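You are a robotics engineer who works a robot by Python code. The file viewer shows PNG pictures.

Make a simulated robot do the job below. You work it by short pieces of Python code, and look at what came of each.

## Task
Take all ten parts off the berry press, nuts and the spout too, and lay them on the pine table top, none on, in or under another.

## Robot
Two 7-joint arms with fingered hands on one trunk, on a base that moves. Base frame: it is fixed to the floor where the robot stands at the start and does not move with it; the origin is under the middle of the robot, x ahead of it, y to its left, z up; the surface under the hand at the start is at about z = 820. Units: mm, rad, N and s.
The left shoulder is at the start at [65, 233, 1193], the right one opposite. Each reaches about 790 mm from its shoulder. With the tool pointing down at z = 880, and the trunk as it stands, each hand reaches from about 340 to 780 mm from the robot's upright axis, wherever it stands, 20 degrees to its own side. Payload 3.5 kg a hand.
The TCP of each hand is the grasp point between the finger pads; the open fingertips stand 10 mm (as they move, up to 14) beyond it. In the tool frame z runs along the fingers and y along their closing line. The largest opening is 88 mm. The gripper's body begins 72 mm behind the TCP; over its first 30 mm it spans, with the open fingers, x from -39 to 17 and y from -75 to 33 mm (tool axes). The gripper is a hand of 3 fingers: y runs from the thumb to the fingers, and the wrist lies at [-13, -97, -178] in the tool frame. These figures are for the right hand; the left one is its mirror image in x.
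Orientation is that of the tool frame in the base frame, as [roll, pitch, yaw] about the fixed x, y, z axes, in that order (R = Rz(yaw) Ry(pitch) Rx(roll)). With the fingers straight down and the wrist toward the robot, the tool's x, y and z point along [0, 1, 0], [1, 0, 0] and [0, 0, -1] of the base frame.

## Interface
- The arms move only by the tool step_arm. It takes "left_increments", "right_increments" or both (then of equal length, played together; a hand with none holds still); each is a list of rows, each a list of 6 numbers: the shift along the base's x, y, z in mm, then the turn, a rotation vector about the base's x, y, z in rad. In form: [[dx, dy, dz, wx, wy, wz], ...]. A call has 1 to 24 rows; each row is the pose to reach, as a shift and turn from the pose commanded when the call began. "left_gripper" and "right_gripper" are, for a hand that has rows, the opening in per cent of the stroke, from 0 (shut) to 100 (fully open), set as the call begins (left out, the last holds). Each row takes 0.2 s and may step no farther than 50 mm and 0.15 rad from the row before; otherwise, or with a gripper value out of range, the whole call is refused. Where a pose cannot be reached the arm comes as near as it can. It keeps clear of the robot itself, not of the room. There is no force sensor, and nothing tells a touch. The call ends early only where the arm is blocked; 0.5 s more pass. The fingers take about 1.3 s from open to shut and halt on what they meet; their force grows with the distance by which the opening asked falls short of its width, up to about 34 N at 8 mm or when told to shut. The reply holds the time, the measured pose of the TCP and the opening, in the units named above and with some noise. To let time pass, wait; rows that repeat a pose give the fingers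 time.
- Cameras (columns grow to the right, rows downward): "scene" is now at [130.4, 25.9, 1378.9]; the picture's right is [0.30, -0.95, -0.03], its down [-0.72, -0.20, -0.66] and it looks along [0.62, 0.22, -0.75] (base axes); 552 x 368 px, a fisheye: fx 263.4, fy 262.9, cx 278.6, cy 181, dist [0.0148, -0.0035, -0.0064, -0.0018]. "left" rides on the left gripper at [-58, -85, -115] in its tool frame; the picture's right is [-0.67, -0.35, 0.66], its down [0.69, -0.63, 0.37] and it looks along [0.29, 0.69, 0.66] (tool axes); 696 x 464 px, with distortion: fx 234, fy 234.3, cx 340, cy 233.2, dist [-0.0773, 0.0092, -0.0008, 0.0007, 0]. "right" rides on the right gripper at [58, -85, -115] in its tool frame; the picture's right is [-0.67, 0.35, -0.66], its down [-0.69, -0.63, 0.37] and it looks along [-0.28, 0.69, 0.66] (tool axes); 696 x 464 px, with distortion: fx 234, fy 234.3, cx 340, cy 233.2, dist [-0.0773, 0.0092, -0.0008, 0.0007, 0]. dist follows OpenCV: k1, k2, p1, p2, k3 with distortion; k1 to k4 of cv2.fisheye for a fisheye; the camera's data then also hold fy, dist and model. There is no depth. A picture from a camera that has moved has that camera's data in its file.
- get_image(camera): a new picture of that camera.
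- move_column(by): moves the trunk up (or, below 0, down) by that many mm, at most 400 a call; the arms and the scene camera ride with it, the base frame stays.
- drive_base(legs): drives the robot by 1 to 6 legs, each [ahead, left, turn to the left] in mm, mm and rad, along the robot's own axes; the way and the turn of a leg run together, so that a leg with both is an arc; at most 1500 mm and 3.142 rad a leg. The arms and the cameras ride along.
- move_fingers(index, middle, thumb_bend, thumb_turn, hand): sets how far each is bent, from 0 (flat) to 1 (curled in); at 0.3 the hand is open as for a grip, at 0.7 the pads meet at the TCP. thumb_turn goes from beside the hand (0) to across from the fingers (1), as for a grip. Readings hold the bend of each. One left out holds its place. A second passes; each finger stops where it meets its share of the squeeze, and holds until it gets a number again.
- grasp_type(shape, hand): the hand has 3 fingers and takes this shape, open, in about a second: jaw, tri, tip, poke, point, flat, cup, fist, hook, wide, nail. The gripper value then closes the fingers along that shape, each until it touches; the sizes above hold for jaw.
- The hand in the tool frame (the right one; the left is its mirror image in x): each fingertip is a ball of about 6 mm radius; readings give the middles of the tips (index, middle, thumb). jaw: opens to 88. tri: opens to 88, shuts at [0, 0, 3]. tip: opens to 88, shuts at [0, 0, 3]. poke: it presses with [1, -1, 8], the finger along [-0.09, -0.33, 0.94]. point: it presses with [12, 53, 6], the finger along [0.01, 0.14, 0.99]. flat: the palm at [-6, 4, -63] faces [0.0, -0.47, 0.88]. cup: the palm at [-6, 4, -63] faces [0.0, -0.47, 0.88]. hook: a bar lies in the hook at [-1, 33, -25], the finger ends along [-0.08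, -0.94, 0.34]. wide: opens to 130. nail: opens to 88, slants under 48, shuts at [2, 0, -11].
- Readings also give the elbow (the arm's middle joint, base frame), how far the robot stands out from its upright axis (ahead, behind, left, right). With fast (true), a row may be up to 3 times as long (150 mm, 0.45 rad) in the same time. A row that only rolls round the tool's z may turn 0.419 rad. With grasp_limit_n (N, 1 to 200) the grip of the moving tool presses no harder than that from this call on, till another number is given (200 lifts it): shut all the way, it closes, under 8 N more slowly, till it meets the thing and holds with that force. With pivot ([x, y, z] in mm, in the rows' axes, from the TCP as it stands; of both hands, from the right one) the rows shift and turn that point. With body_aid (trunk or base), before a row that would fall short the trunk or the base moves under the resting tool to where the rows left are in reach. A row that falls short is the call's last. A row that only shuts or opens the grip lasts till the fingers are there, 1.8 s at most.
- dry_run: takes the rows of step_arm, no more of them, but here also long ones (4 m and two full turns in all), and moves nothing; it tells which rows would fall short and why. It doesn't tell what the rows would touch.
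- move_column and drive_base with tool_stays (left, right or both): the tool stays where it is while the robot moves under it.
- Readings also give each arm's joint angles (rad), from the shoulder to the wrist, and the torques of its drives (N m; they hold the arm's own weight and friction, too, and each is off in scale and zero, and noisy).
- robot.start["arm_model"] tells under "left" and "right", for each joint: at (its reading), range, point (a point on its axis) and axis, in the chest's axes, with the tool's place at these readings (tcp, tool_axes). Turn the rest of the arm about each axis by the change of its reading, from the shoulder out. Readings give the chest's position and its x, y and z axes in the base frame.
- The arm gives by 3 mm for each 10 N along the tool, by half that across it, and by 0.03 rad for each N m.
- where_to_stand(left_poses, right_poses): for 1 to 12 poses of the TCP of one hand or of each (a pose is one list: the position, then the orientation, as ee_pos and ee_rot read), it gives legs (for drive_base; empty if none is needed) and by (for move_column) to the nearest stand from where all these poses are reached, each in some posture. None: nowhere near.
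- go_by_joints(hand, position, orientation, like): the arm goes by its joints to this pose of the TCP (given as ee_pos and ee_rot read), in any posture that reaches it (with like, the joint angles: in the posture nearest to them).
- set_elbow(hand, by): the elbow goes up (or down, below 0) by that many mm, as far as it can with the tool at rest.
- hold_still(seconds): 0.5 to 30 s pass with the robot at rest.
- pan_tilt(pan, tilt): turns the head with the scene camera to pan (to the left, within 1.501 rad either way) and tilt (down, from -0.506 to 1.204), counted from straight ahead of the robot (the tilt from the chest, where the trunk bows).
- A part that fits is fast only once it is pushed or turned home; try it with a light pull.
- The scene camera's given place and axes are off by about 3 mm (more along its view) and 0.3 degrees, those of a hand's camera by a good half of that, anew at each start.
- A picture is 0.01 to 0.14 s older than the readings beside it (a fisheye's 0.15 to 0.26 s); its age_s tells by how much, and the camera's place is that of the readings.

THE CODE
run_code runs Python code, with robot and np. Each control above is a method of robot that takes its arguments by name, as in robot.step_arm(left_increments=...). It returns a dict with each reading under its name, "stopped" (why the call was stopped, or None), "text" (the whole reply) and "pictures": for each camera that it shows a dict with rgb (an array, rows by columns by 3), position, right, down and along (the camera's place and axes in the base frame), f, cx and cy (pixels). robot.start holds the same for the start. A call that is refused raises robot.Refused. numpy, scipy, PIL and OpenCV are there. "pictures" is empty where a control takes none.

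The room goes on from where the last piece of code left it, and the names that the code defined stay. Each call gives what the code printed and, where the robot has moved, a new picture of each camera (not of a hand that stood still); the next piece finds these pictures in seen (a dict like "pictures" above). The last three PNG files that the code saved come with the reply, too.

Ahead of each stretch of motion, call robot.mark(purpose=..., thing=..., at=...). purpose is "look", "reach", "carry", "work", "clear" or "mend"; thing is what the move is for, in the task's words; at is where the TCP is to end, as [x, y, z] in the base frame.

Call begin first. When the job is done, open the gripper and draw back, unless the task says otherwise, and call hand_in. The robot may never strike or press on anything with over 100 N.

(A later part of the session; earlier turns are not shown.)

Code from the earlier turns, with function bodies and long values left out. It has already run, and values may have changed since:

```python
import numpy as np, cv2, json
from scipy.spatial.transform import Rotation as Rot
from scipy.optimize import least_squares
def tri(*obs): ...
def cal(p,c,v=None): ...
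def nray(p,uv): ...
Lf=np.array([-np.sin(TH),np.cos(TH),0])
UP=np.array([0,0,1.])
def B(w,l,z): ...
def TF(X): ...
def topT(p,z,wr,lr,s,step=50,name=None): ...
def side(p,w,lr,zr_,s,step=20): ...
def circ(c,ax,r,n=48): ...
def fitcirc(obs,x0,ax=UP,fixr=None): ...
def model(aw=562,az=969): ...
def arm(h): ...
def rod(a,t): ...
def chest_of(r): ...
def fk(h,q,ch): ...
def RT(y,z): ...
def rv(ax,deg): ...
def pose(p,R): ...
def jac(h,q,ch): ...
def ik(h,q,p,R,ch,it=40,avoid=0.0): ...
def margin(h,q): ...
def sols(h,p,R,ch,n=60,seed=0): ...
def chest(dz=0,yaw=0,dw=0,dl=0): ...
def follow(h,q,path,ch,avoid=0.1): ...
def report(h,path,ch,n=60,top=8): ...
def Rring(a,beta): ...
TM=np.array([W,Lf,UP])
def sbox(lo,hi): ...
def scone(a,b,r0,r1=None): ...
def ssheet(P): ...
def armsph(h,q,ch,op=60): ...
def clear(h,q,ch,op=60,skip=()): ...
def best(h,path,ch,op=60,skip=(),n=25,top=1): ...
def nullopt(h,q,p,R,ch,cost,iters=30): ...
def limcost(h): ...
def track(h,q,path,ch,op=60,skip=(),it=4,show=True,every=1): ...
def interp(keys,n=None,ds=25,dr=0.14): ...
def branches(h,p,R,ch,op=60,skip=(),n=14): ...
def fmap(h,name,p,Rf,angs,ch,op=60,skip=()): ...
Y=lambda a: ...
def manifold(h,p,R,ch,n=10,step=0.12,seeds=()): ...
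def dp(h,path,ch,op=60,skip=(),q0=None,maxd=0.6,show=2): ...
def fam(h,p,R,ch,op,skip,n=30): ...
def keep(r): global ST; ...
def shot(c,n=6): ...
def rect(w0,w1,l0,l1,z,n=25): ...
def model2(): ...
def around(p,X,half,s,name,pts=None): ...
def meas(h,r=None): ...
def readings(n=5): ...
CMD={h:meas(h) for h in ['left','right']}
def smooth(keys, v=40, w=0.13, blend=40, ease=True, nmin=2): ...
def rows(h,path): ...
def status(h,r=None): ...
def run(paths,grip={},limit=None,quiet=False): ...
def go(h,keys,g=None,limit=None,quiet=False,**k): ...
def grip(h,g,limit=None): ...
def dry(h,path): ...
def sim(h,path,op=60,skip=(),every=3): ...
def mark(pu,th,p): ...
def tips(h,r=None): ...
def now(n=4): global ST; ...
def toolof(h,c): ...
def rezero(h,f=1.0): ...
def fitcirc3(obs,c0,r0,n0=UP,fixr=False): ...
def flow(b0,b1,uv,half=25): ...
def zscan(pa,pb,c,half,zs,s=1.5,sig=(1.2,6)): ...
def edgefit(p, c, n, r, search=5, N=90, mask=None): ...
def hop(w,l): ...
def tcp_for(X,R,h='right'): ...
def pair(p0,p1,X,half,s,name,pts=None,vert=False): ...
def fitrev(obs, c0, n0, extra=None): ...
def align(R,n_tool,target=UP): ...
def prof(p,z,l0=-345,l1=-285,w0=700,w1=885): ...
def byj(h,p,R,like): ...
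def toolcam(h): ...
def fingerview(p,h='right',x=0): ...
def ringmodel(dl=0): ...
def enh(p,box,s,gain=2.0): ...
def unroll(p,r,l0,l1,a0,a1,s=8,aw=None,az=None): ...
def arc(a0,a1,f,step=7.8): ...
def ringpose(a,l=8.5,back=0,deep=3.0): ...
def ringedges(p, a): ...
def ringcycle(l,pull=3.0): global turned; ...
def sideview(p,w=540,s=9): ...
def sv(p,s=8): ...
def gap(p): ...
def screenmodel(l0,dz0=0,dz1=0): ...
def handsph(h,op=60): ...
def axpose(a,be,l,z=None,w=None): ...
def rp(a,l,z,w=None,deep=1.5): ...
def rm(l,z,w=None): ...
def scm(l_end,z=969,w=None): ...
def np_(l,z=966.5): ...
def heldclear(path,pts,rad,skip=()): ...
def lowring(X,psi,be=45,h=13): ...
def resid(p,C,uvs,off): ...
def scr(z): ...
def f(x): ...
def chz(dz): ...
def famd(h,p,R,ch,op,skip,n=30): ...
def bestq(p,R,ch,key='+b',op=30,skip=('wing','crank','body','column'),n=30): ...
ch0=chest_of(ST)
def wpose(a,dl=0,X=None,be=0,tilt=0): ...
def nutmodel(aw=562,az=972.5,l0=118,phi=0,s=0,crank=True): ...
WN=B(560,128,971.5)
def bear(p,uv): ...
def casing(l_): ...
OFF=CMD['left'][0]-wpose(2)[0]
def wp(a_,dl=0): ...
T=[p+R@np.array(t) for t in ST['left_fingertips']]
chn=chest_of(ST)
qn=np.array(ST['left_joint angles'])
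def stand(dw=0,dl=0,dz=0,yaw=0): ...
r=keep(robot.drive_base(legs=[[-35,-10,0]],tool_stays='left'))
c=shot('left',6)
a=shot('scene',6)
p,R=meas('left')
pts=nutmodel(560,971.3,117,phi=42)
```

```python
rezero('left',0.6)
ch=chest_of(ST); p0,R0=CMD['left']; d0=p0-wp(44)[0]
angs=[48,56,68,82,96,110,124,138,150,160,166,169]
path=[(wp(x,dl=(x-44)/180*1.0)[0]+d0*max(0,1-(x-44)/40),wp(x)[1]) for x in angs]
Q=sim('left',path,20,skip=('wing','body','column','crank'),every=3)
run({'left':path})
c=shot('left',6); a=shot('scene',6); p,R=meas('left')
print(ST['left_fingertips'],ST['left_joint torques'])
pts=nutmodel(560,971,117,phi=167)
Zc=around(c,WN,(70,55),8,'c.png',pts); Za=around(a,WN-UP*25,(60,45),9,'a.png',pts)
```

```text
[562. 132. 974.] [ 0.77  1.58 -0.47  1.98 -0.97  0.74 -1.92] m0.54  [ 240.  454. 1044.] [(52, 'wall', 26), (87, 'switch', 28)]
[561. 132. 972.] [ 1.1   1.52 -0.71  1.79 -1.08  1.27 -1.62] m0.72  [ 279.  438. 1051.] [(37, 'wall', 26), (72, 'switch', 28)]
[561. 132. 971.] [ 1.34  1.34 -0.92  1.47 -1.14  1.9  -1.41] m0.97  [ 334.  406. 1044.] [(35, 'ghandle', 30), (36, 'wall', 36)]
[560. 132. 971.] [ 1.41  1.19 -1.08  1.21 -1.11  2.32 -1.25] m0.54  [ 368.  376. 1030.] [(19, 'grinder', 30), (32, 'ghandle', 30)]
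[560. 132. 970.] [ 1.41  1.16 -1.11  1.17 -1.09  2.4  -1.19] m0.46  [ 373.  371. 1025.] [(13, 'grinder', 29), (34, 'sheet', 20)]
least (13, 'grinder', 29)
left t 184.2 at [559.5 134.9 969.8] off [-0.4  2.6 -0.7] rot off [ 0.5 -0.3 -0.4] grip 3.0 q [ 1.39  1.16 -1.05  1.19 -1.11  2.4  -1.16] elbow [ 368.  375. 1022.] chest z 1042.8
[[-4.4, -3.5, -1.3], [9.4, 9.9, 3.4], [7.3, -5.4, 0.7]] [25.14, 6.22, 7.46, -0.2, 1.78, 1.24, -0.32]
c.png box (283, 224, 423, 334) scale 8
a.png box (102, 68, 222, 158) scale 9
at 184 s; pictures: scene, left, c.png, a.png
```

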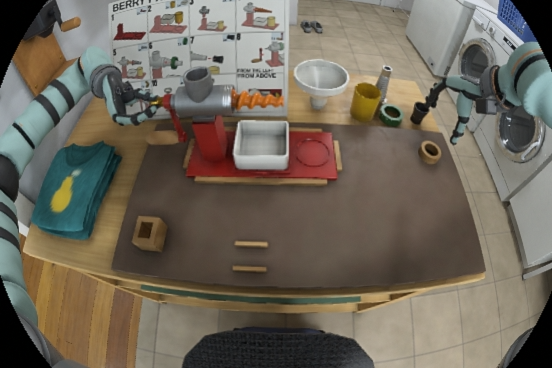

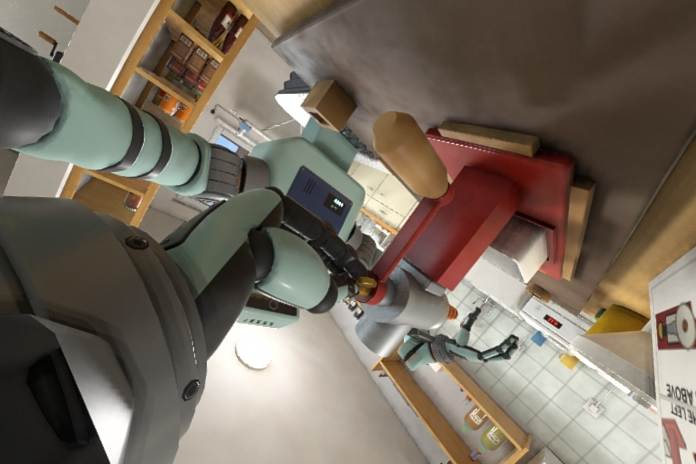

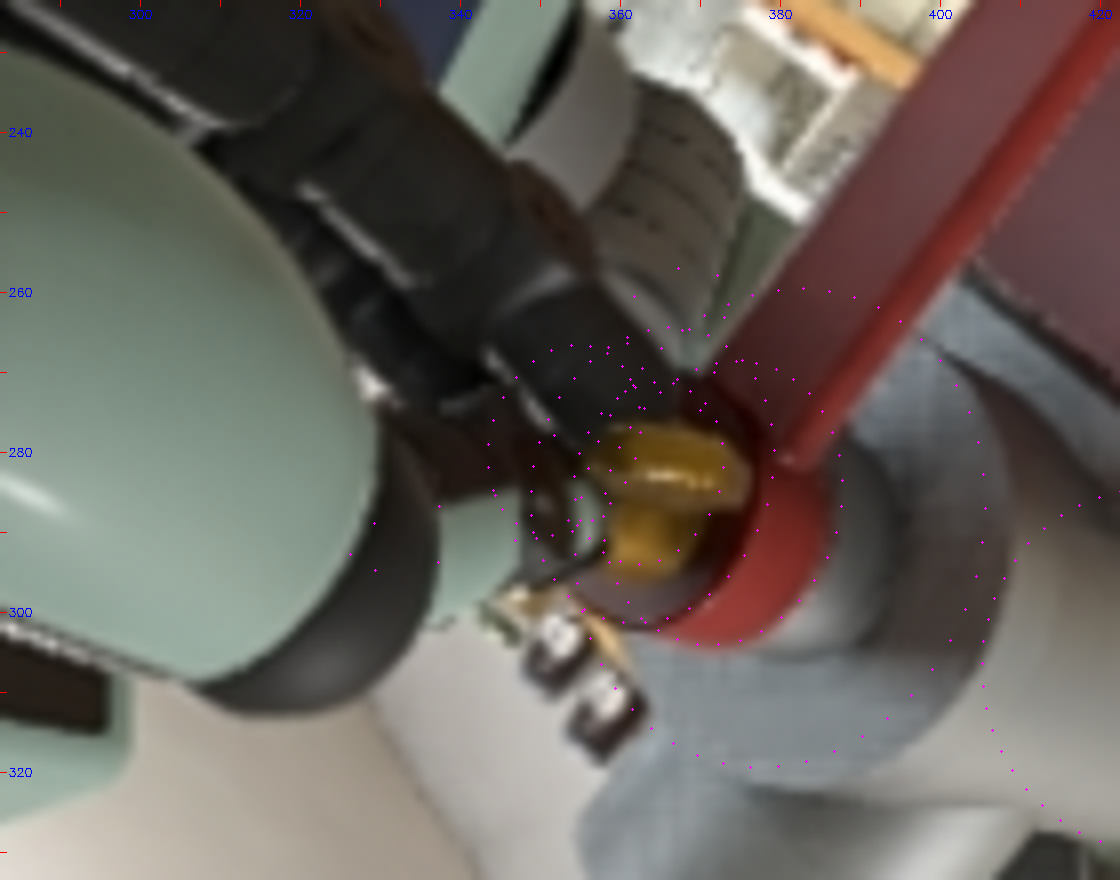

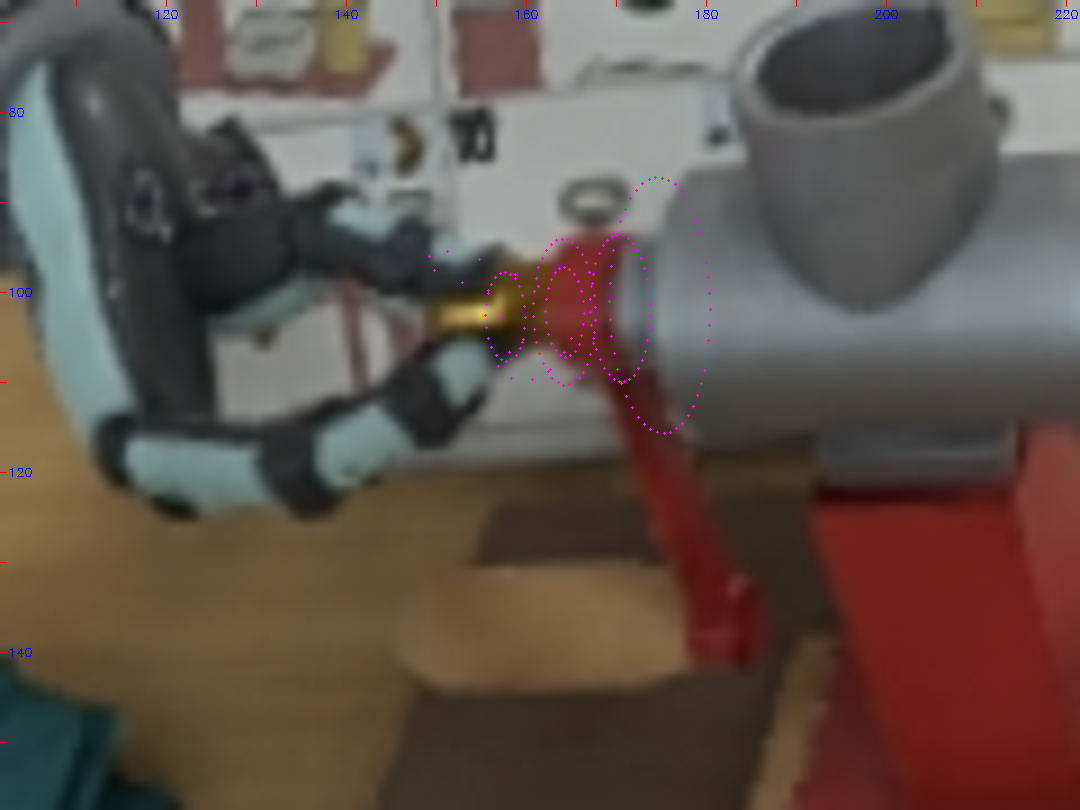

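```python
grip('left',56); print(ST['left_joint torques'],ST['left_fingertips'])
c=shot('left',6); a=shot('scene',6); p,R=meas('left')
pts=nutmodel(560,971,117,phi=130)
Zc=around(c,WN,(50,40),11,'c.png',pts); Za=around(a,WN-UP*25,(60,45),9,'a.png',pts)
ch=chest_of(ST); Q=sim('left',[wp(x,-2) for x in range(160,0,-13)],50,skip=('wing','body','column'),every=2)
```

```text
left t 186.0 at [559.3 131.6 970.6] off [-0.5 -0.7  0.1] rot off [ 0.4 -0.5 -0.2] grip 49.3 q [ 1.39  1.17 -1.05  1.2  -1.1   2.39 -1.15] elbow [ 368.  375. 1022.] chest z 1043.1
[17.71, 6.87, 4.67, -0.02, 0.4, 0.46, -0.02] [[-4.3, 30.9, 3.1], [8.9, 31.1, 2.2], [0.7, -31.8, 1.3]]
c.png box (305, 237, 405, 317) scale 11
a.png box (102, 68, 222, 158) scale 9
[560. 130. 971.] [ 1.39  1.18 -1.03  1.22 -1.13  2.31 -1.22] m0.55  [ 368.  377. 1025.] [(13, 'crank', 10), (21, 'grinder', 30)]
[561. 130. 971.] [ 1.35  1.28 -0.94  1.4  -1.15  2.02 -1.35] m0.84  [ 346.  397. 1037.] [(7, 'crank', 0), (27, 'ghandle', 30)]
[561. 130. 972.] [ 1.25  1.4  -0.82  1.6  -1.14  1.67 -1.46] m0.91  [ 315.  420. 1044.] [(4, 'crank', 0), (33, 'wall', 36)]
[561. 130. 972.] [ 1.08  1.5  -0.68  1.8  -1.11  1.28 -1.6 ] m0.71  [ 280.  439. 1047.] [(4, 'crank', 5), (37, 'wall', 26)]
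[561. 130. 973.] [ 0.84  1.57 -0.52  1.95 -1.02  0.85 -1.81] m0.56  [ 248.  452. 1046.] [(4, 'crank', 5), (47, 'wall', 26)]
[560. 130. 973.] [ 0.57  1.51 -0.3   2.04 -0.94  0.52 -2.16] m0.48  [ 225.  458. 1016.] [(11, 'crank', 5), (56, 'wall', 27)]
[560. 130. 974.] [ 0.4   1.21 -0.09  2.03 -1.    0.46 -2.62] m0.38  [212. 442. 926.] [(14, 'crank', 5), (29, 'shirt', 28)]
least (4, 'crank', 0)
at 186 s; pictures: scene, left, c.png, a.png
```

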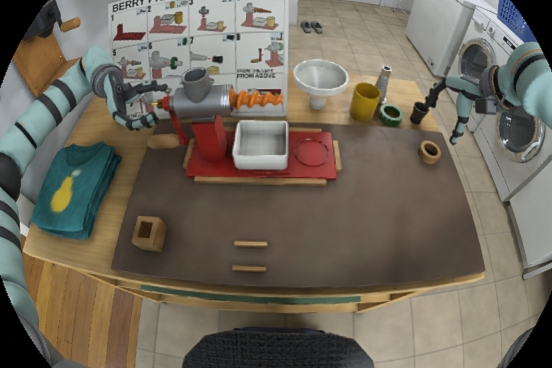

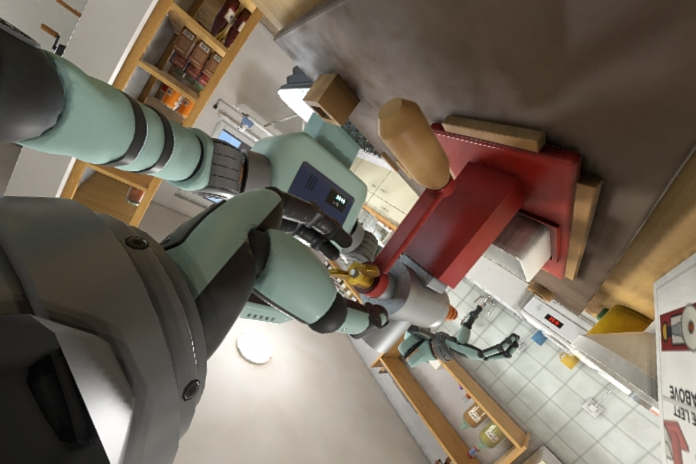

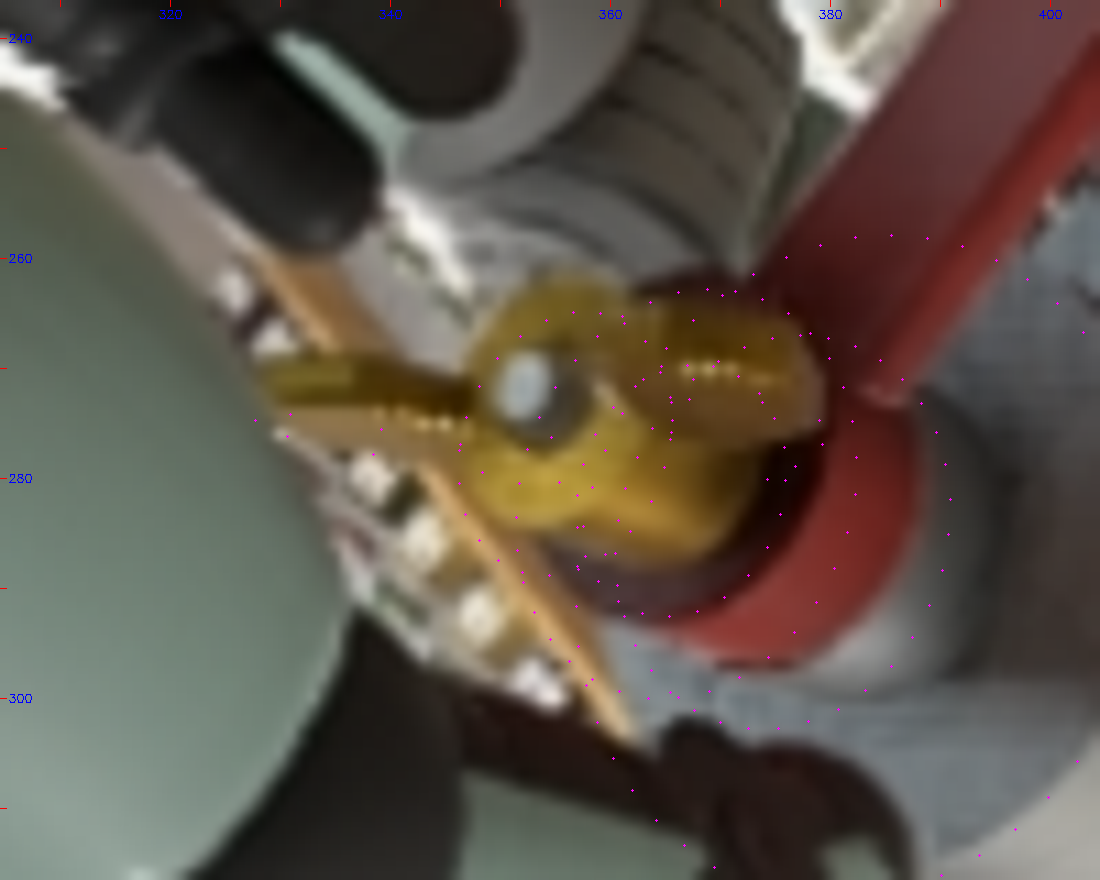

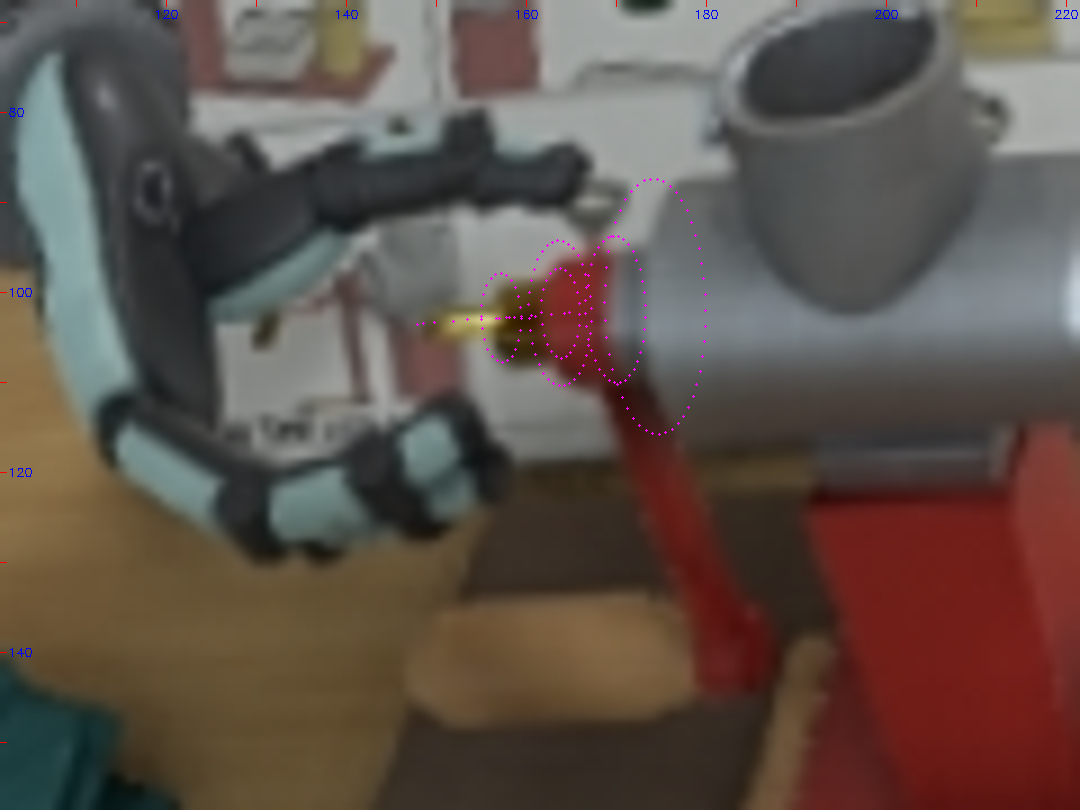

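```python
c169=c; hub169=[Zc(*x) for x in [(825,420),(818,480),(790,545),(745,590),(690,617),(630,622)]]; hubr169=[Zc(*x) for x in [(915,420),(920,480),(900,555),(860,620),(800,662),(740,668)]]
boss169=[Zc(*x) for x in [(465,365),(490,310),(530,275),(575,268),(465,470),(490,515),(540,528),(590,505),(635,450)]]; stud169=Zc(525,388)
OFF=OFF*0; WN=B(560,128,971.3)
mark('reach','wing nut',wp(2,-3)[0])
angs=[164,150,130,108,86,64,44,26,13,5,2]
run({'left':[wp(x,dl=min(1.5,-3+(x-2)*0.15)) for x in angs]})
c=shot('left',6); a=shot('scene',6); p,R=meas('left')
print(ST['left_fingertips'],ST['left_joint torques'])
pts=nutmodel(560,971,117,phi=130)
Zc=around(c,WN,(50,40),11,'c.png',pts); Za=around(a,WN-UP*25,(60,45),9,'a.png',pts)
```

```text
Traceback (most recent call last):
  File "code131", line 6, in <module>
    run({'left':[wp(x,dl=min(1.5,-3+(x-2)*0.15)) for x in angs]})
    ~~~^^^^^^^^^^^^^^^^^^^^^^^^^^^^^^^^^^^^^^^^^^^^^^^^^^^^^^^^^^
  File "code24", line 44, in run
    r=keep(robot.step_arm(**kw))
           ~~~~~~~~~~~~~~^^^^^^
Refused: row 9 steps farther than a row can; nothing moved
at 186 s; pictures: scene
```

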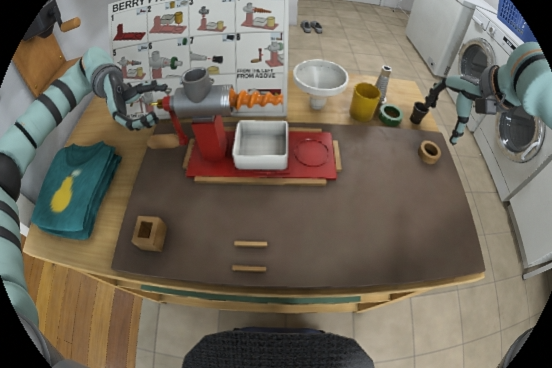

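```python
def rollback(a0,a1,dl0,dl1):
    n=max(2,int(np.ceil((a0-a1-30)/21))); mid=np.linspace(a0-5,a1+18,n+2)[1:]
    return [wp(a0-5,dl0)]+[wp(x,dl0) for x in mid]+[wp(a1+10,dl0+(dl1-dl0)*.35),wp(a1+3,dl0+(dl1-dl0)*.8),wp(a1,dl1)]
run({'left':rollback(169,2,1.5,-3.3)})
c=shot('left',6); a=shot('scene',6); p,R=meas('left')
print(ST['left_fingertips'],ST['left_joint torques'])
pts=nutmodel(560,971,117,phi=130)
Zc=around(c,WN,(50,40),11,'c.png',pts); Za=around(a,WN-UP*25,(60,45),9,'a.png',pts)
```

```text
left t 188.8 at [559.9 128.6 973.8] off [-0.2  0.6  1. ] rot off [-0.2 -0.3  0.1] grip 49.3 q [ 0.39  1.21 -0.08  2.05 -0.97  0.44 -2.67] elbow [209. 444. 923.] chest z 1040.7
[[-4.3, 30.9, 3.1], [8.9, 31.1, 2.2], [0.7, -31.8, 1.3]] [9.99, 8.37, 5.02, 1.19, 0.16, -0.32, -0.05]
c.png box (297, 238, 397, 318) scale 11
a.png box (101, 67, 221, 157) scale 9
at 189 s; pictures: scene, left, c.png, a.png
```

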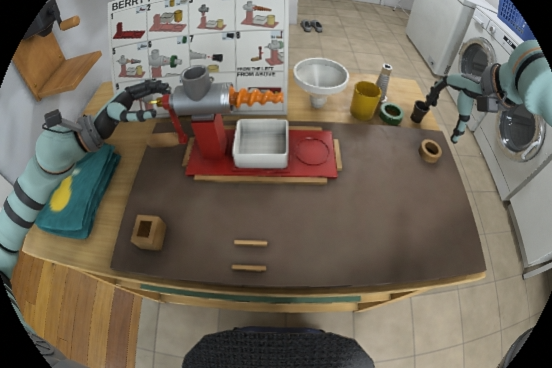

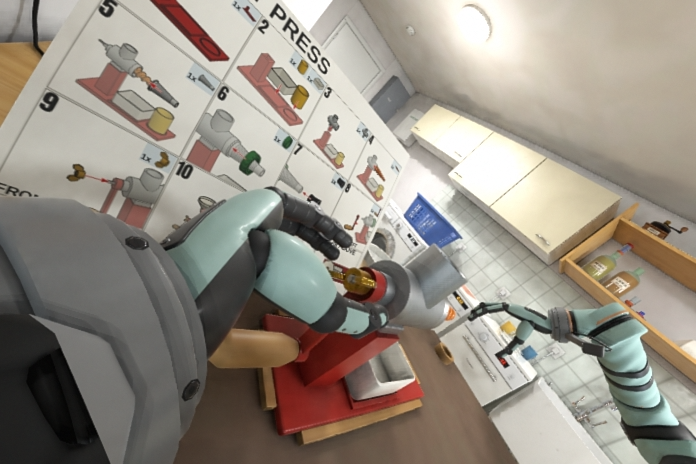

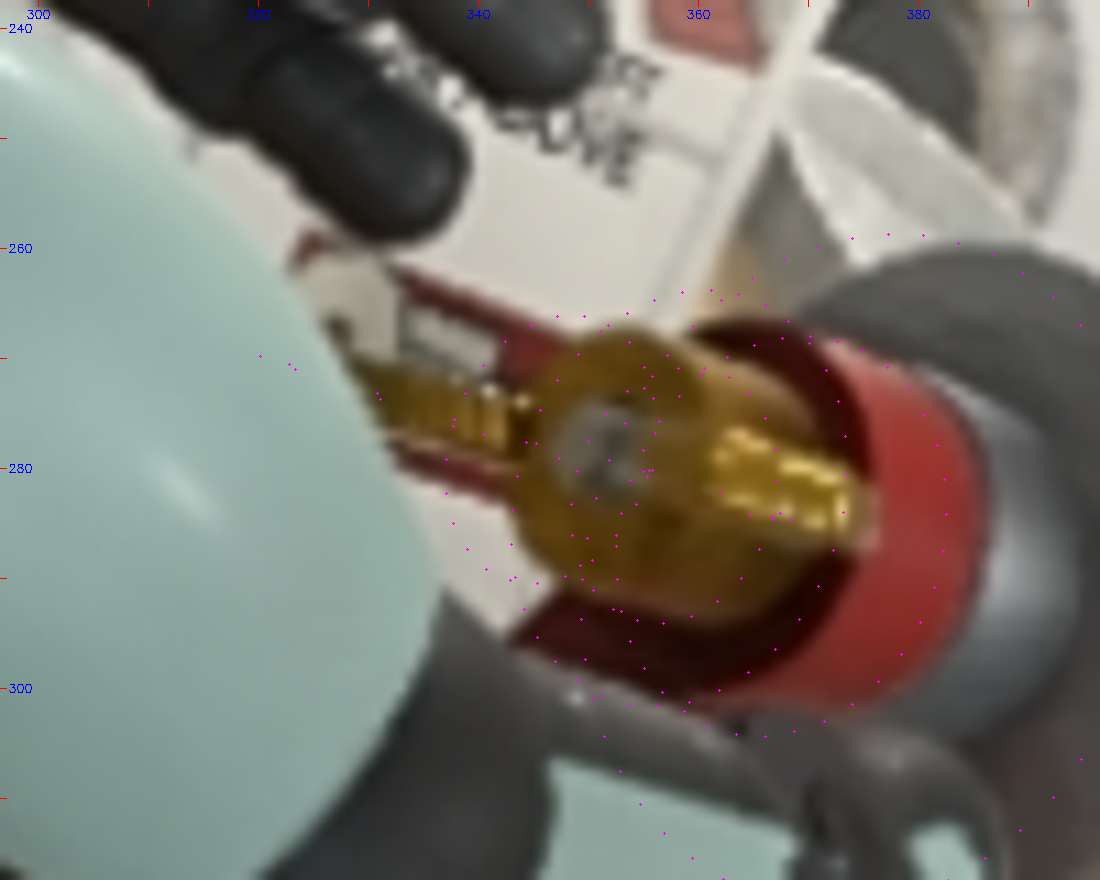

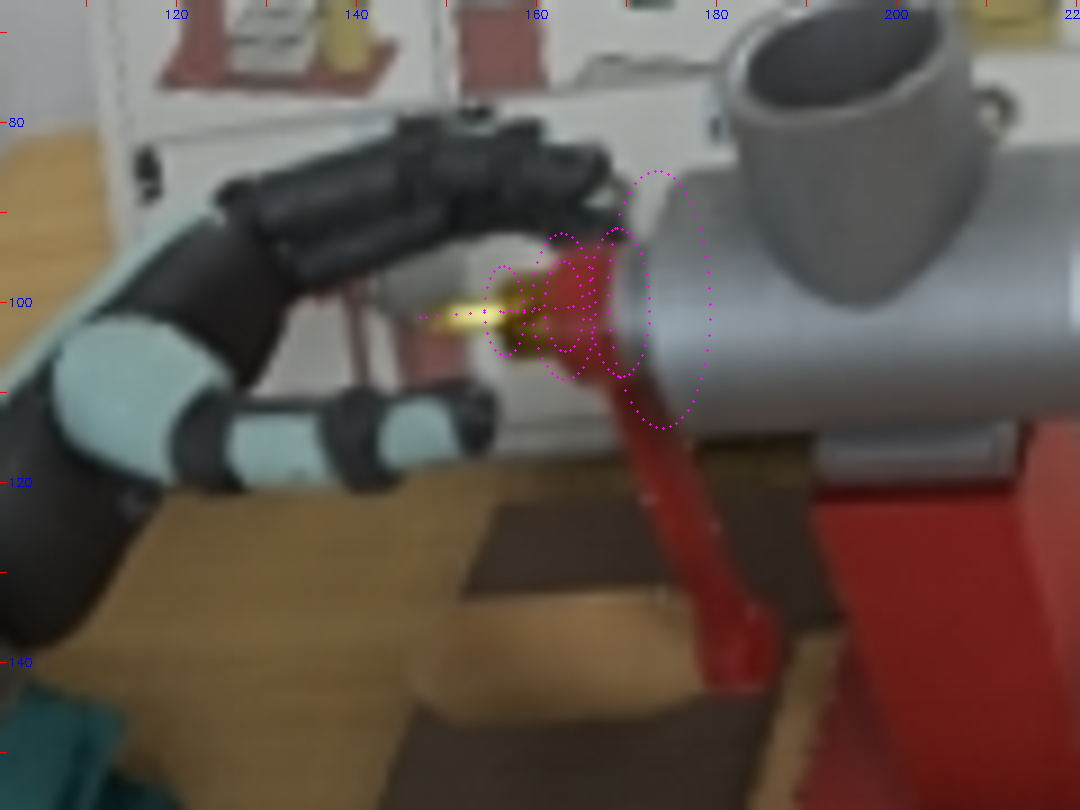

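```python
c002=c
hub2=[Zc(*x) for x in [(740,315),(810,335),(850,385),(870,450),(855,570),(815,640),(760,680),(690,700),(600,690)]]; hubr2=[Zc(*x) for x in [(920,375),(965,420),(985,490),(978,570),(950,640),(900,690)]]
boss2=[Zc(*x) for x in [(540,375),(580,338),(630,326),(680,345),(703,400),(507,500),(525,555),(565,590),(620,592),(670,545)]]
def f(x):
    O=B(x[0],0,x[1]); r=[]
    for p_,h1,h2,bo in ((c169,hub169,hubr169,boss169),(c002,hub2,hubr2,boss2)):
        r+=resid(p_,circ(O+Lf*x[2],Lf,x[3],360),h1,x[7:9])+resid(p_,circ(O+Lf*(x[2]-x[4]),Lf,x[3],360),h2,x[7:9])+resid(p_,circ(O+Lf*x[5],Lf,x[6],360),bo,x[7:9])
    return r+list(x[7:9]*0.5)
s=least_squares(f,[560,971,117,12.5,10,127,7.5,0,0],loss='soft_l1'); print(s.x.round(2),np.std(s.fun))
print(tri((c169,stud169),(c002,Zc(590,450))), TF(tri((c169,stud169),(c002,Zc(590,450)))[0]))
p,R=meas('left'); print([TF(p+R@np.array(t)) for t in ST['left_fingertips']])
```

```text
[ 5.5698e+02  9.7160e+02  1.1644e+02  1.2120e+01  1.2050e+01  1.2723e+02
  7.9100e+00  6.7000e-01 -2.6700e+00] 0.5639917597687893
(array([501.8, 273.7, 972. ]), [2.9, 3.0]) [556.7 129.5 972. ]
[array([590.9, 125.6, 977.2]), array([590.7, 126.5, 964. ]), array([528.1, 127.3, 974. ])]
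at 189 s; pictures: none, as the robot has not moved
```

```python
WN=B(557.6,123.8,971.3)
def nutmodel(phi=0,s=0,aw=557.3,az=971.6,l0=116.5):
    O=B(aw,0,az); P=[circ(O+Lf*l0,Lf,12.1,36),circ(O+Lf*(l0+s),Lf,7.9,24),circ(O+Lf*(l0+s+10),Lf,7.9,24),[O+Lf*130]]
    d=rv(Lf,phi)@UP
    for sg in (1,-1): P+=[[O+Lf*(l0+s+l_)+d*sg*r_ for l_,r_ in ((12,8),(15,11),(17,15),(15,19),(11,19),(7,17),(4,12),(2,8))]]
    return np.vstack(P)
def nutlook(phi,s=0,n=5):
    global a,c,Zc,Za
    c=shot('left',n); a=shot('scene',n); p,R=meas('left')
    T=np.array([p+R@np.array(t) for t in ST['left_fingertips']]); print(ST['left_fingertips'],(T@TM.T-[557.3,0,971.6]).round(1).tolist(),ST['left_joint torques'])
    cc=dict(c); cc['cx']=c['cx']+0.67; cc['cy']=c['cy']-2.67
    pts=nutmodel(phi,s); Zc=around(cc,WN,(50,40),10,'c.png',pts); Za=around(a,WN-UP*20,(48,36),10,'a.png',pts)
mark('work','wing nut',wp(169)[0])
run({'left':[wp(2)]*2},{'left':0},12)
if ST['left_grip_width']>22: grip('left',0)
nutlook(165)
```

```text
left t 189.6 at [557.  127.6 972.1] off [-0.6  0.5 -0.7] rot off [-0.3 -0.2  0.1] grip 33.0 q [ 0.39  1.21 -0.08  2.06 -0.97  0.44 -2.66] elbow [208. 440. 925.] chest z 1040.7
left t 190.3 at [556.4 126.9 973.1] off [-1.2 -0.2  0.3] rot off [-0.3 -0.2  0.1] grip 15.6 q [ 0.38  1.21 -0.07  2.06 -0.97  0.43 -2.66] elbow [208. 440. 925.] chest z 1040.7
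[[-4.7, 10.2, 3.9], [8.6, 18.0, 3.9], [-0.9, -15.3, 3.1]] [[9.5, 123.0, 5.9], [16.8, 123.0, -7.7], [-16.1, 123.8, 2.9]] [9.09, 8.32, 4.81, 0.94, 0.15, -0.16, -0.08]
c.png box (300, 235, 400, 315) scale 10
a.png box (114, 74, 210, 146) scale 10
at 190 s; pictures: scene, left, c.png, a.png
```

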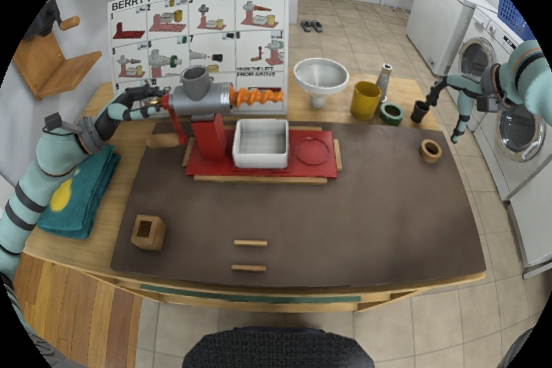

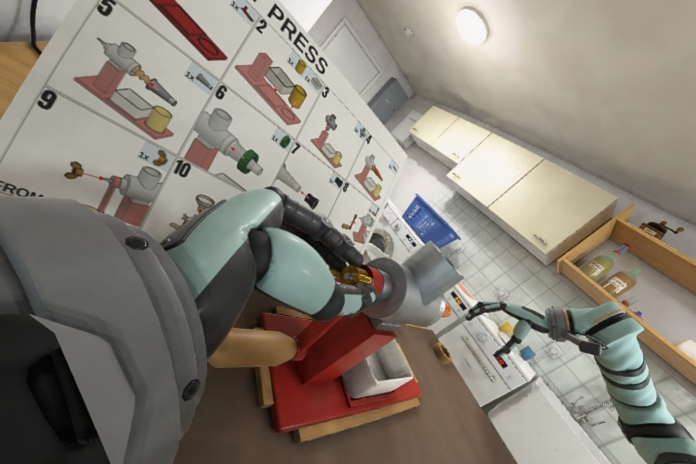

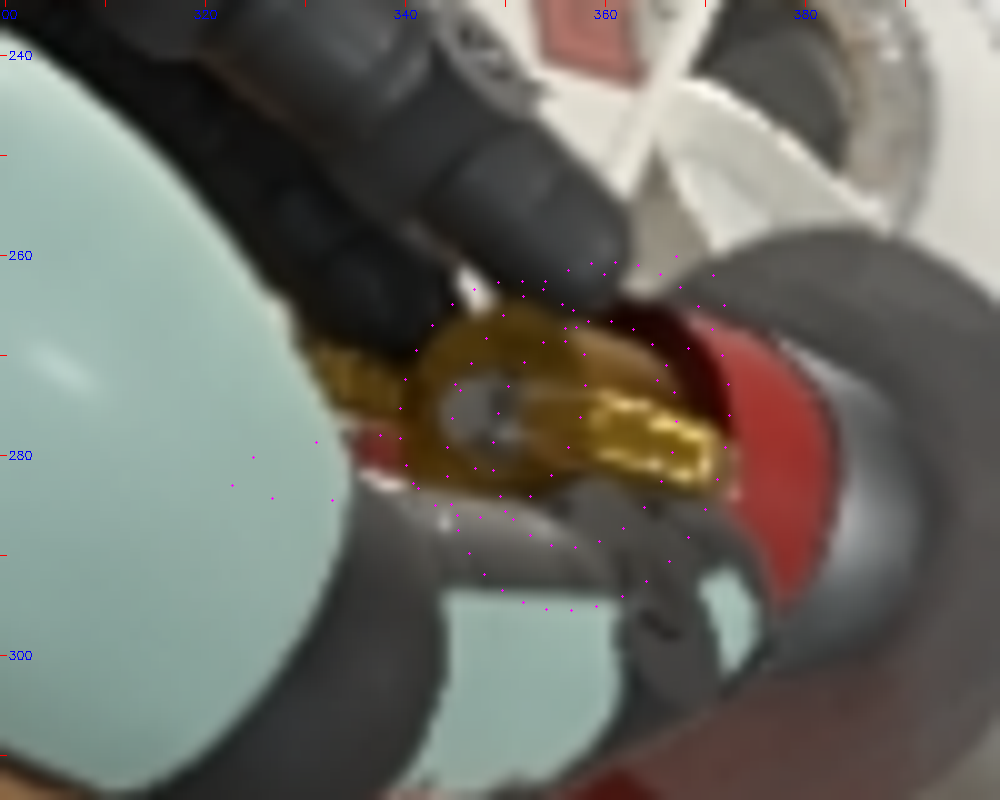

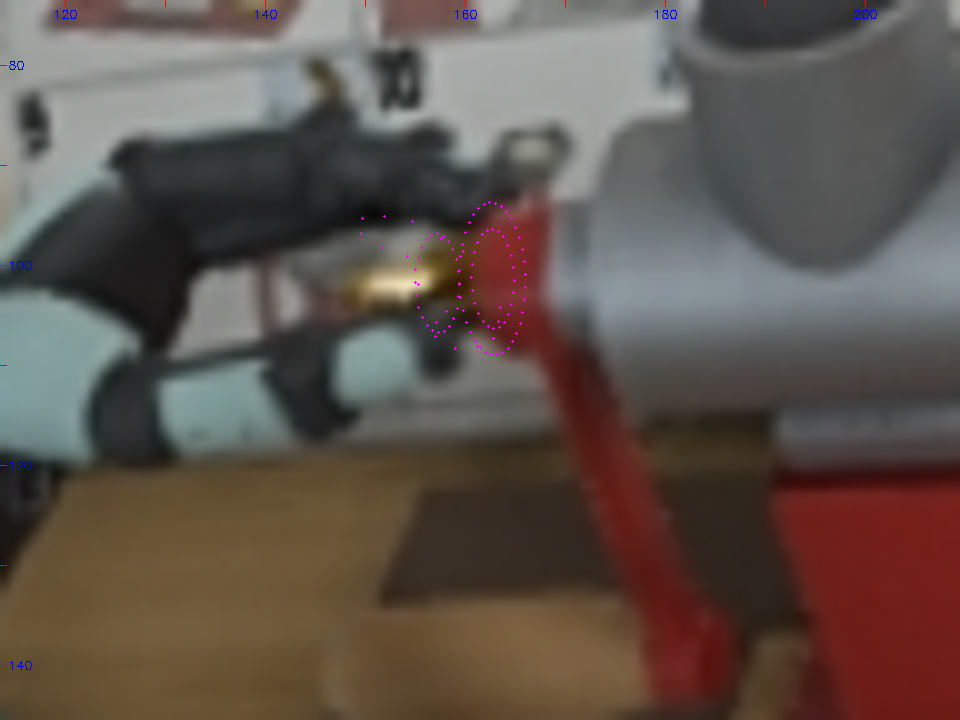

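```python
def stroke(a0,a1,dl0,dl1):
    n=int(np.ceil((a1-a0-24)/15)); an=[a0+4]+list(np.linspace(a0+12,a1-12,n+1))+[a1-4,a1]
    # the shift goes into the slow rows at both ends
    out=[]
    for x in an: out.append(wp(x,dl0+(dl1-dl0)*(x-a0)/(a1-a0)))
    return out
path=stroke(2,177,0,0.8); ch=chest_of(ST)
Q=sim('left',path,20,skip=('wing','body','column','crank'),every=20)
run({'left':path}); nutlook(305,1)
```

```text
[558. 127. 973.] [ 0.41  1.26 -0.11  2.05 -0.97  0.43 -2.58] m0.43  [212. 446. 937.] [(35, 'shirt', 28), (69, 'wall', 27)]
[558. 128. 970.] [ 1.41  1.15 -1.14  1.16 -1.01  2.41 -1.09] m0.45  [ 375.  369. 1020.] [(12, 'grinder', 29), (34, 'sheet', 20)]
least (12, 'grinder', 29)
left t 193.7 at [558.3 128.7 969.4] off [ 0.6  0.8 -0.4] rot off [ 0.4 -0.1  0.1] grip 10.1 q [ 1.39  1.16 -1.08  1.19 -1.02  2.39 -1.04] elbow [ 370.  373. 1019.] chest z 1042.8
[[-5.4, 6.5, 2.7], [8.8, 11.5, 2.0], [-1.4, -11.7, 2.6]] [[-5.2, 126.0, -8.0], [-11.0, 126.6, 6.0], [12.7, 126.1, -3.0]] [21.36, 7.26, 6.77, -0.03, 1.45, 1.48, -0.27]
c.png box (303, 231, 403, 311) scale 10
a.png box (114, 76, 210, 148) scale 10
at 194 s; pictures: scene, left, c.png, a.png
```

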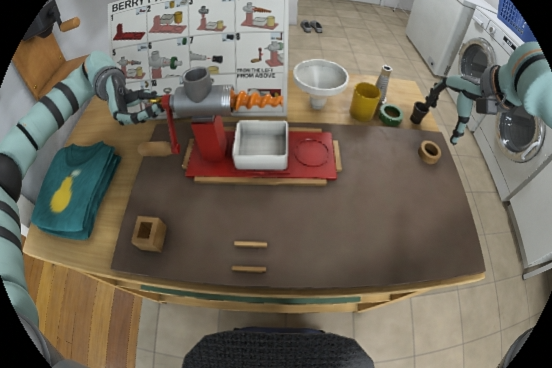

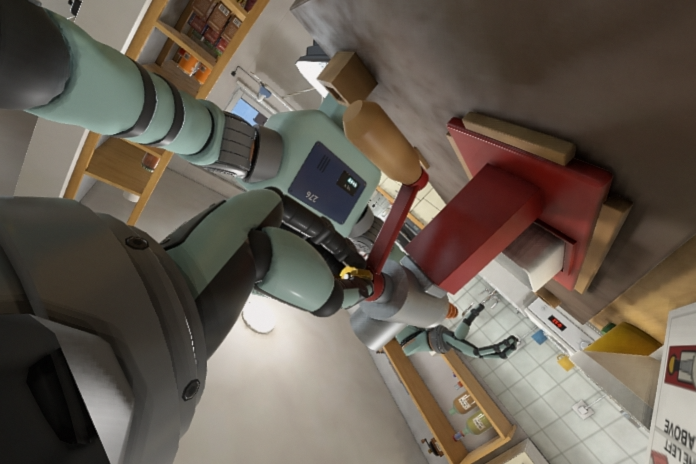

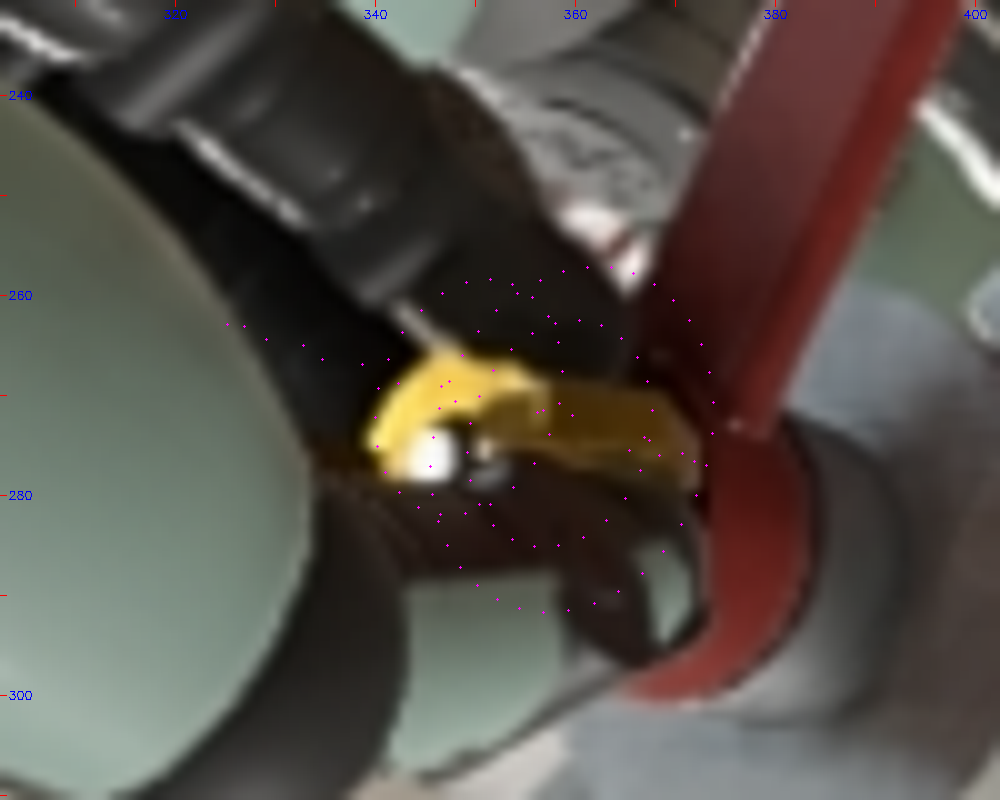

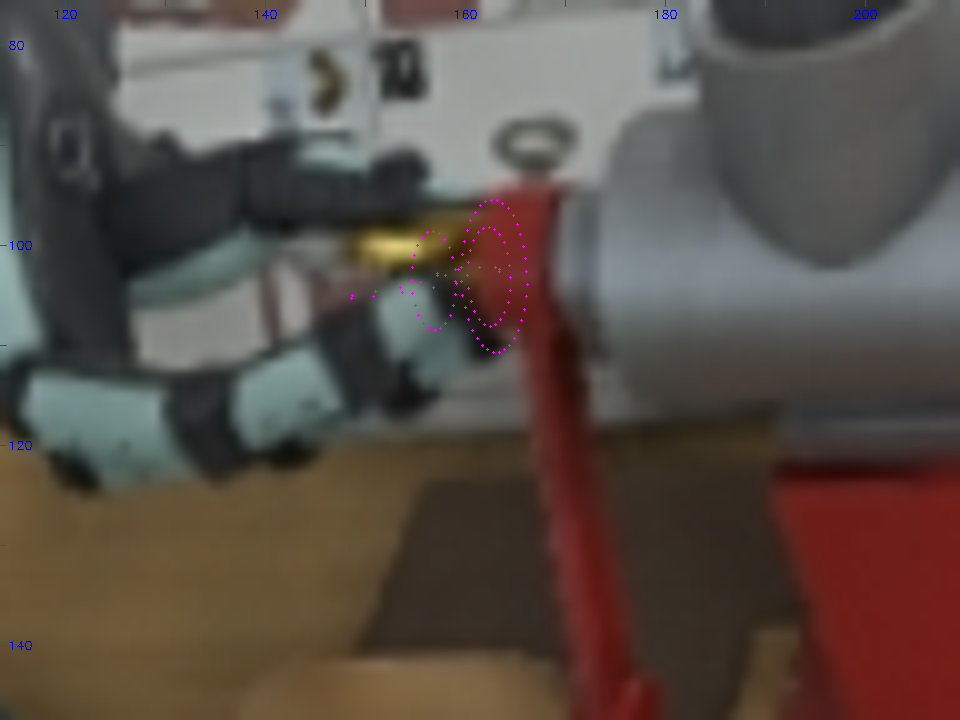

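```python
a_prev=a
grip('left',56); nutlook(315,1)
Za=around(a,B(557,60,940),(90,45),6,'a2.png')
```

```text
left t 195.2 at [556.7 128.4 970.5] off [-1.   0.5  0.7] rot off [ 0.3 -0.2 -0. ] grip 48.6 q [ 1.39  1.16 -1.08  1.19 -1.02  2.39 -1.05] elbow [ 370.  373. 1019.] chest z 1042.4
[[-4.6, 29.8, 2.9], [8.8, 29.7, 3.8], [0.8, -31.4, 3.3]] [[-30.1, 125.5, -7.4], [-30.7, 124.6, 6.0], [30.7, 125.1, 1.5]] [18.16, 6.82, 4.62, -0.15, 0.39, 0.43, 0.0]
c.png box (305, 233, 405, 313) scale 10
a.png box (115, 76, 211, 148) scale 10
a2.png box (110, 70, 290, 160) scale 6
at 195 s; pictures: scene, left, c.png, a.png, a2.png
```

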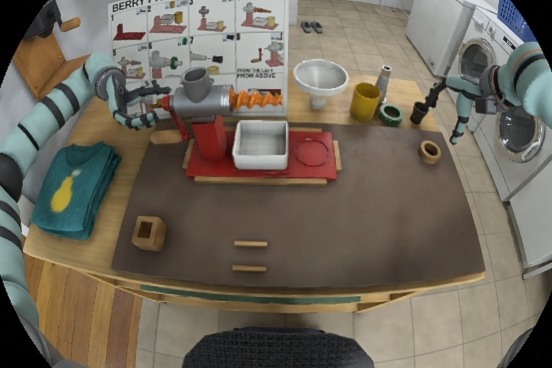

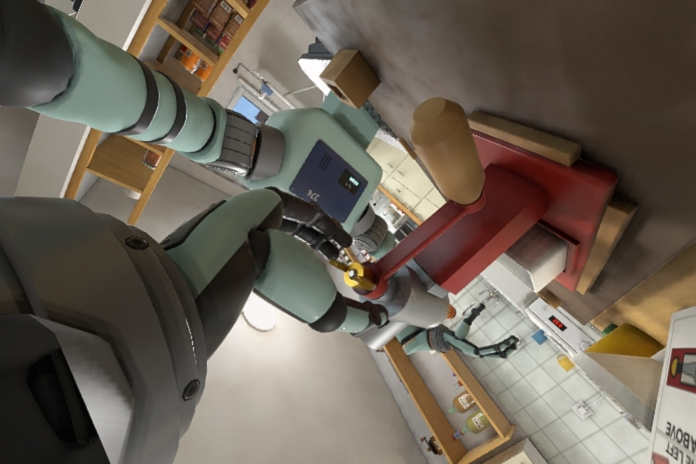

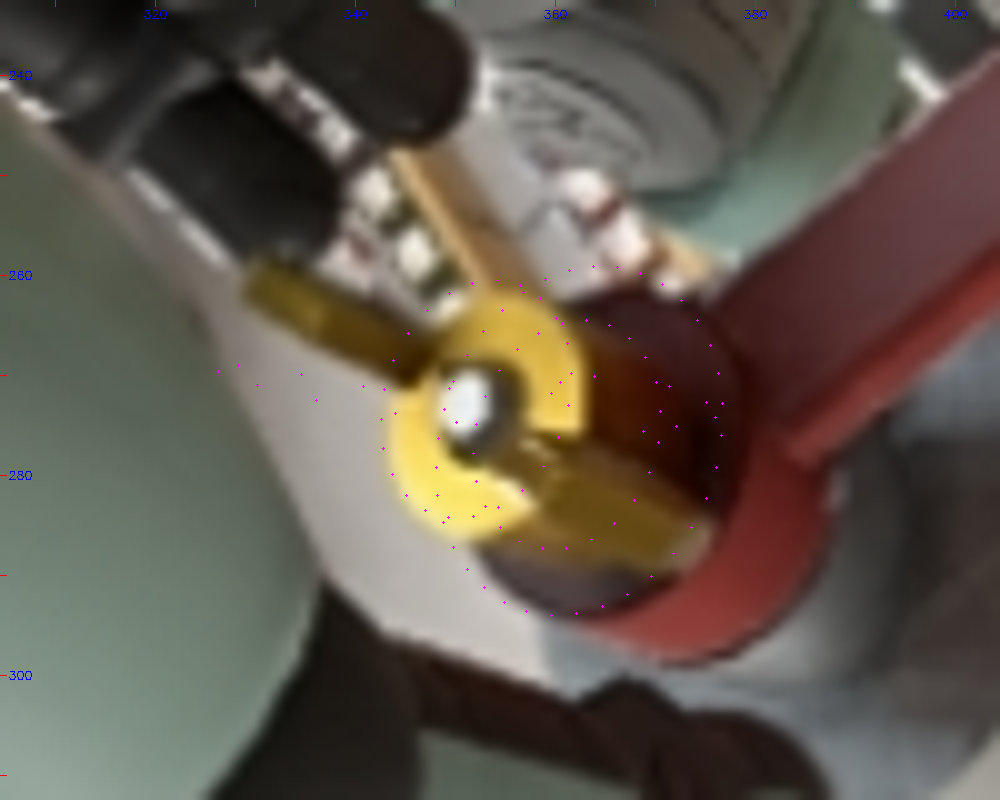

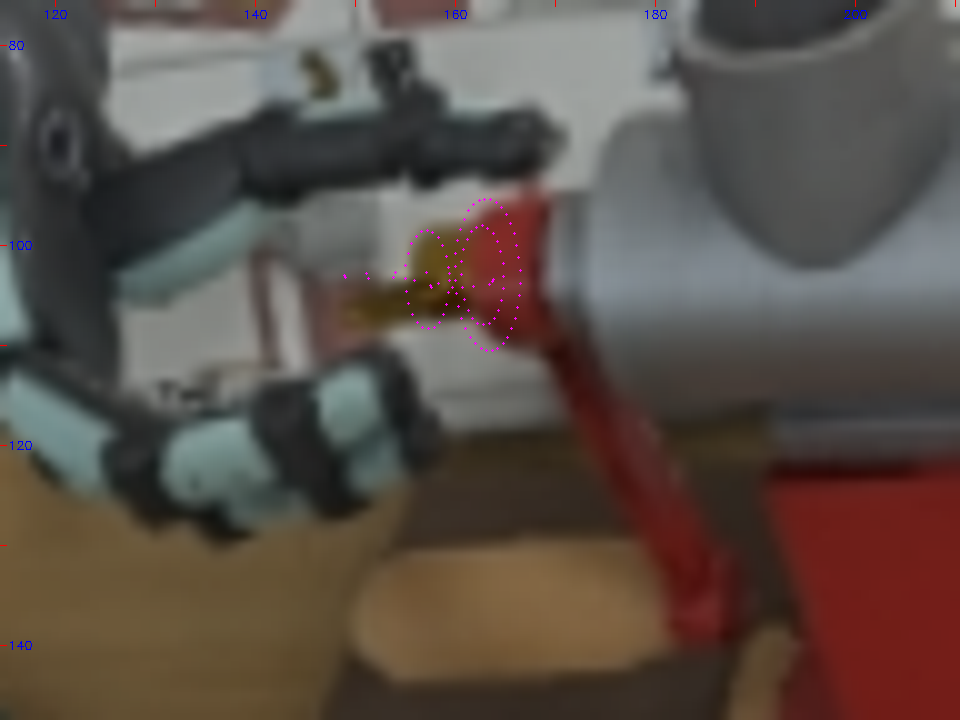

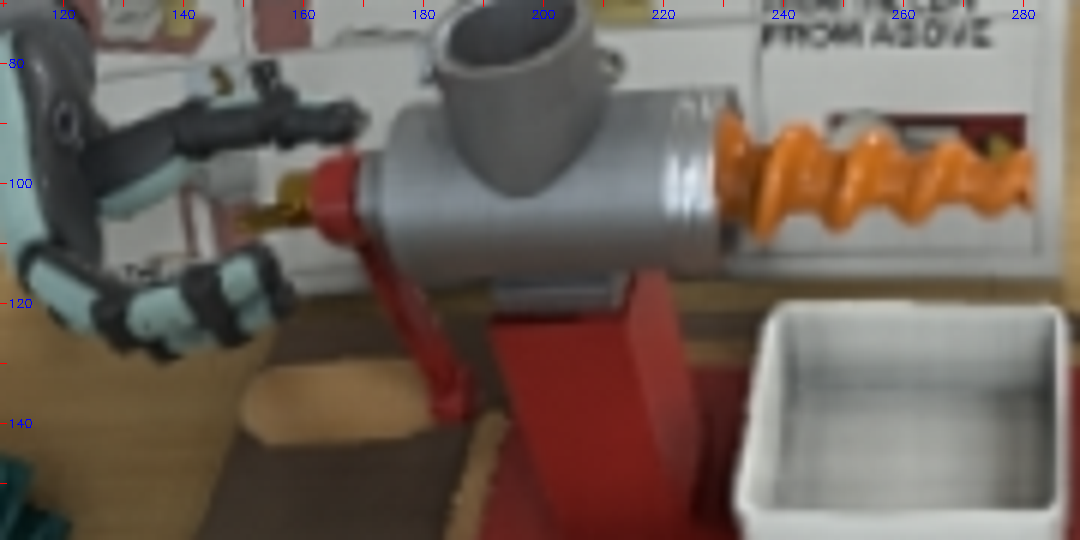

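```python
WN=B(557.6,123.8,970.2)
ch=chest_of(ST); path=rollback(177,-8,3,2)
path=[(wp(175,2.5)[0],wp(175)[1])]+path[1:]
path=[wp(173,2.5)]+[wp(x,2.5) for x in np.linspace(173,10,10)[1:]]+[wp(2,2.3),wp(-5,2),wp(-8,2)]
Q=sim('left',path,50,skip=('wing','body','column','crank'),every=4)
print(dry('left',path))
```

```text
[558. 130. 969.] [ 1.39  1.15 -1.08  1.17 -1.07  2.41 -1.12] m0.46  [ 373.  370. 1018.] [(12, 'grinder', 29), (33, 'sheet', 20)]
[559. 130. 970.] [ 1.22  1.44 -0.8   1.67 -1.12  1.55 -1.5 ] m0.84  [ 304.  426. 1048.] [(35, 'wall', 36), (63, 'switch', 27)]
[558. 130. 972.] [ 0.55  1.53 -0.31  2.05 -0.86  0.47 -2.24] m0.47  [ 223.  458. 1019.] [(57, 'wall', 27), (82, 'shirt', 19)]
[557. 129. 972.] [ 0.37  1.04 -0.01  2.01 -1.01  0.53 -2.92] m0.09  [207. 419. 879.] [(-3, 'shirt', 28), (26, 'table', 27)]
least (-3, 'shirt', 28)
every row is in reach
left 
None
at 195 s; pictures: scene
```

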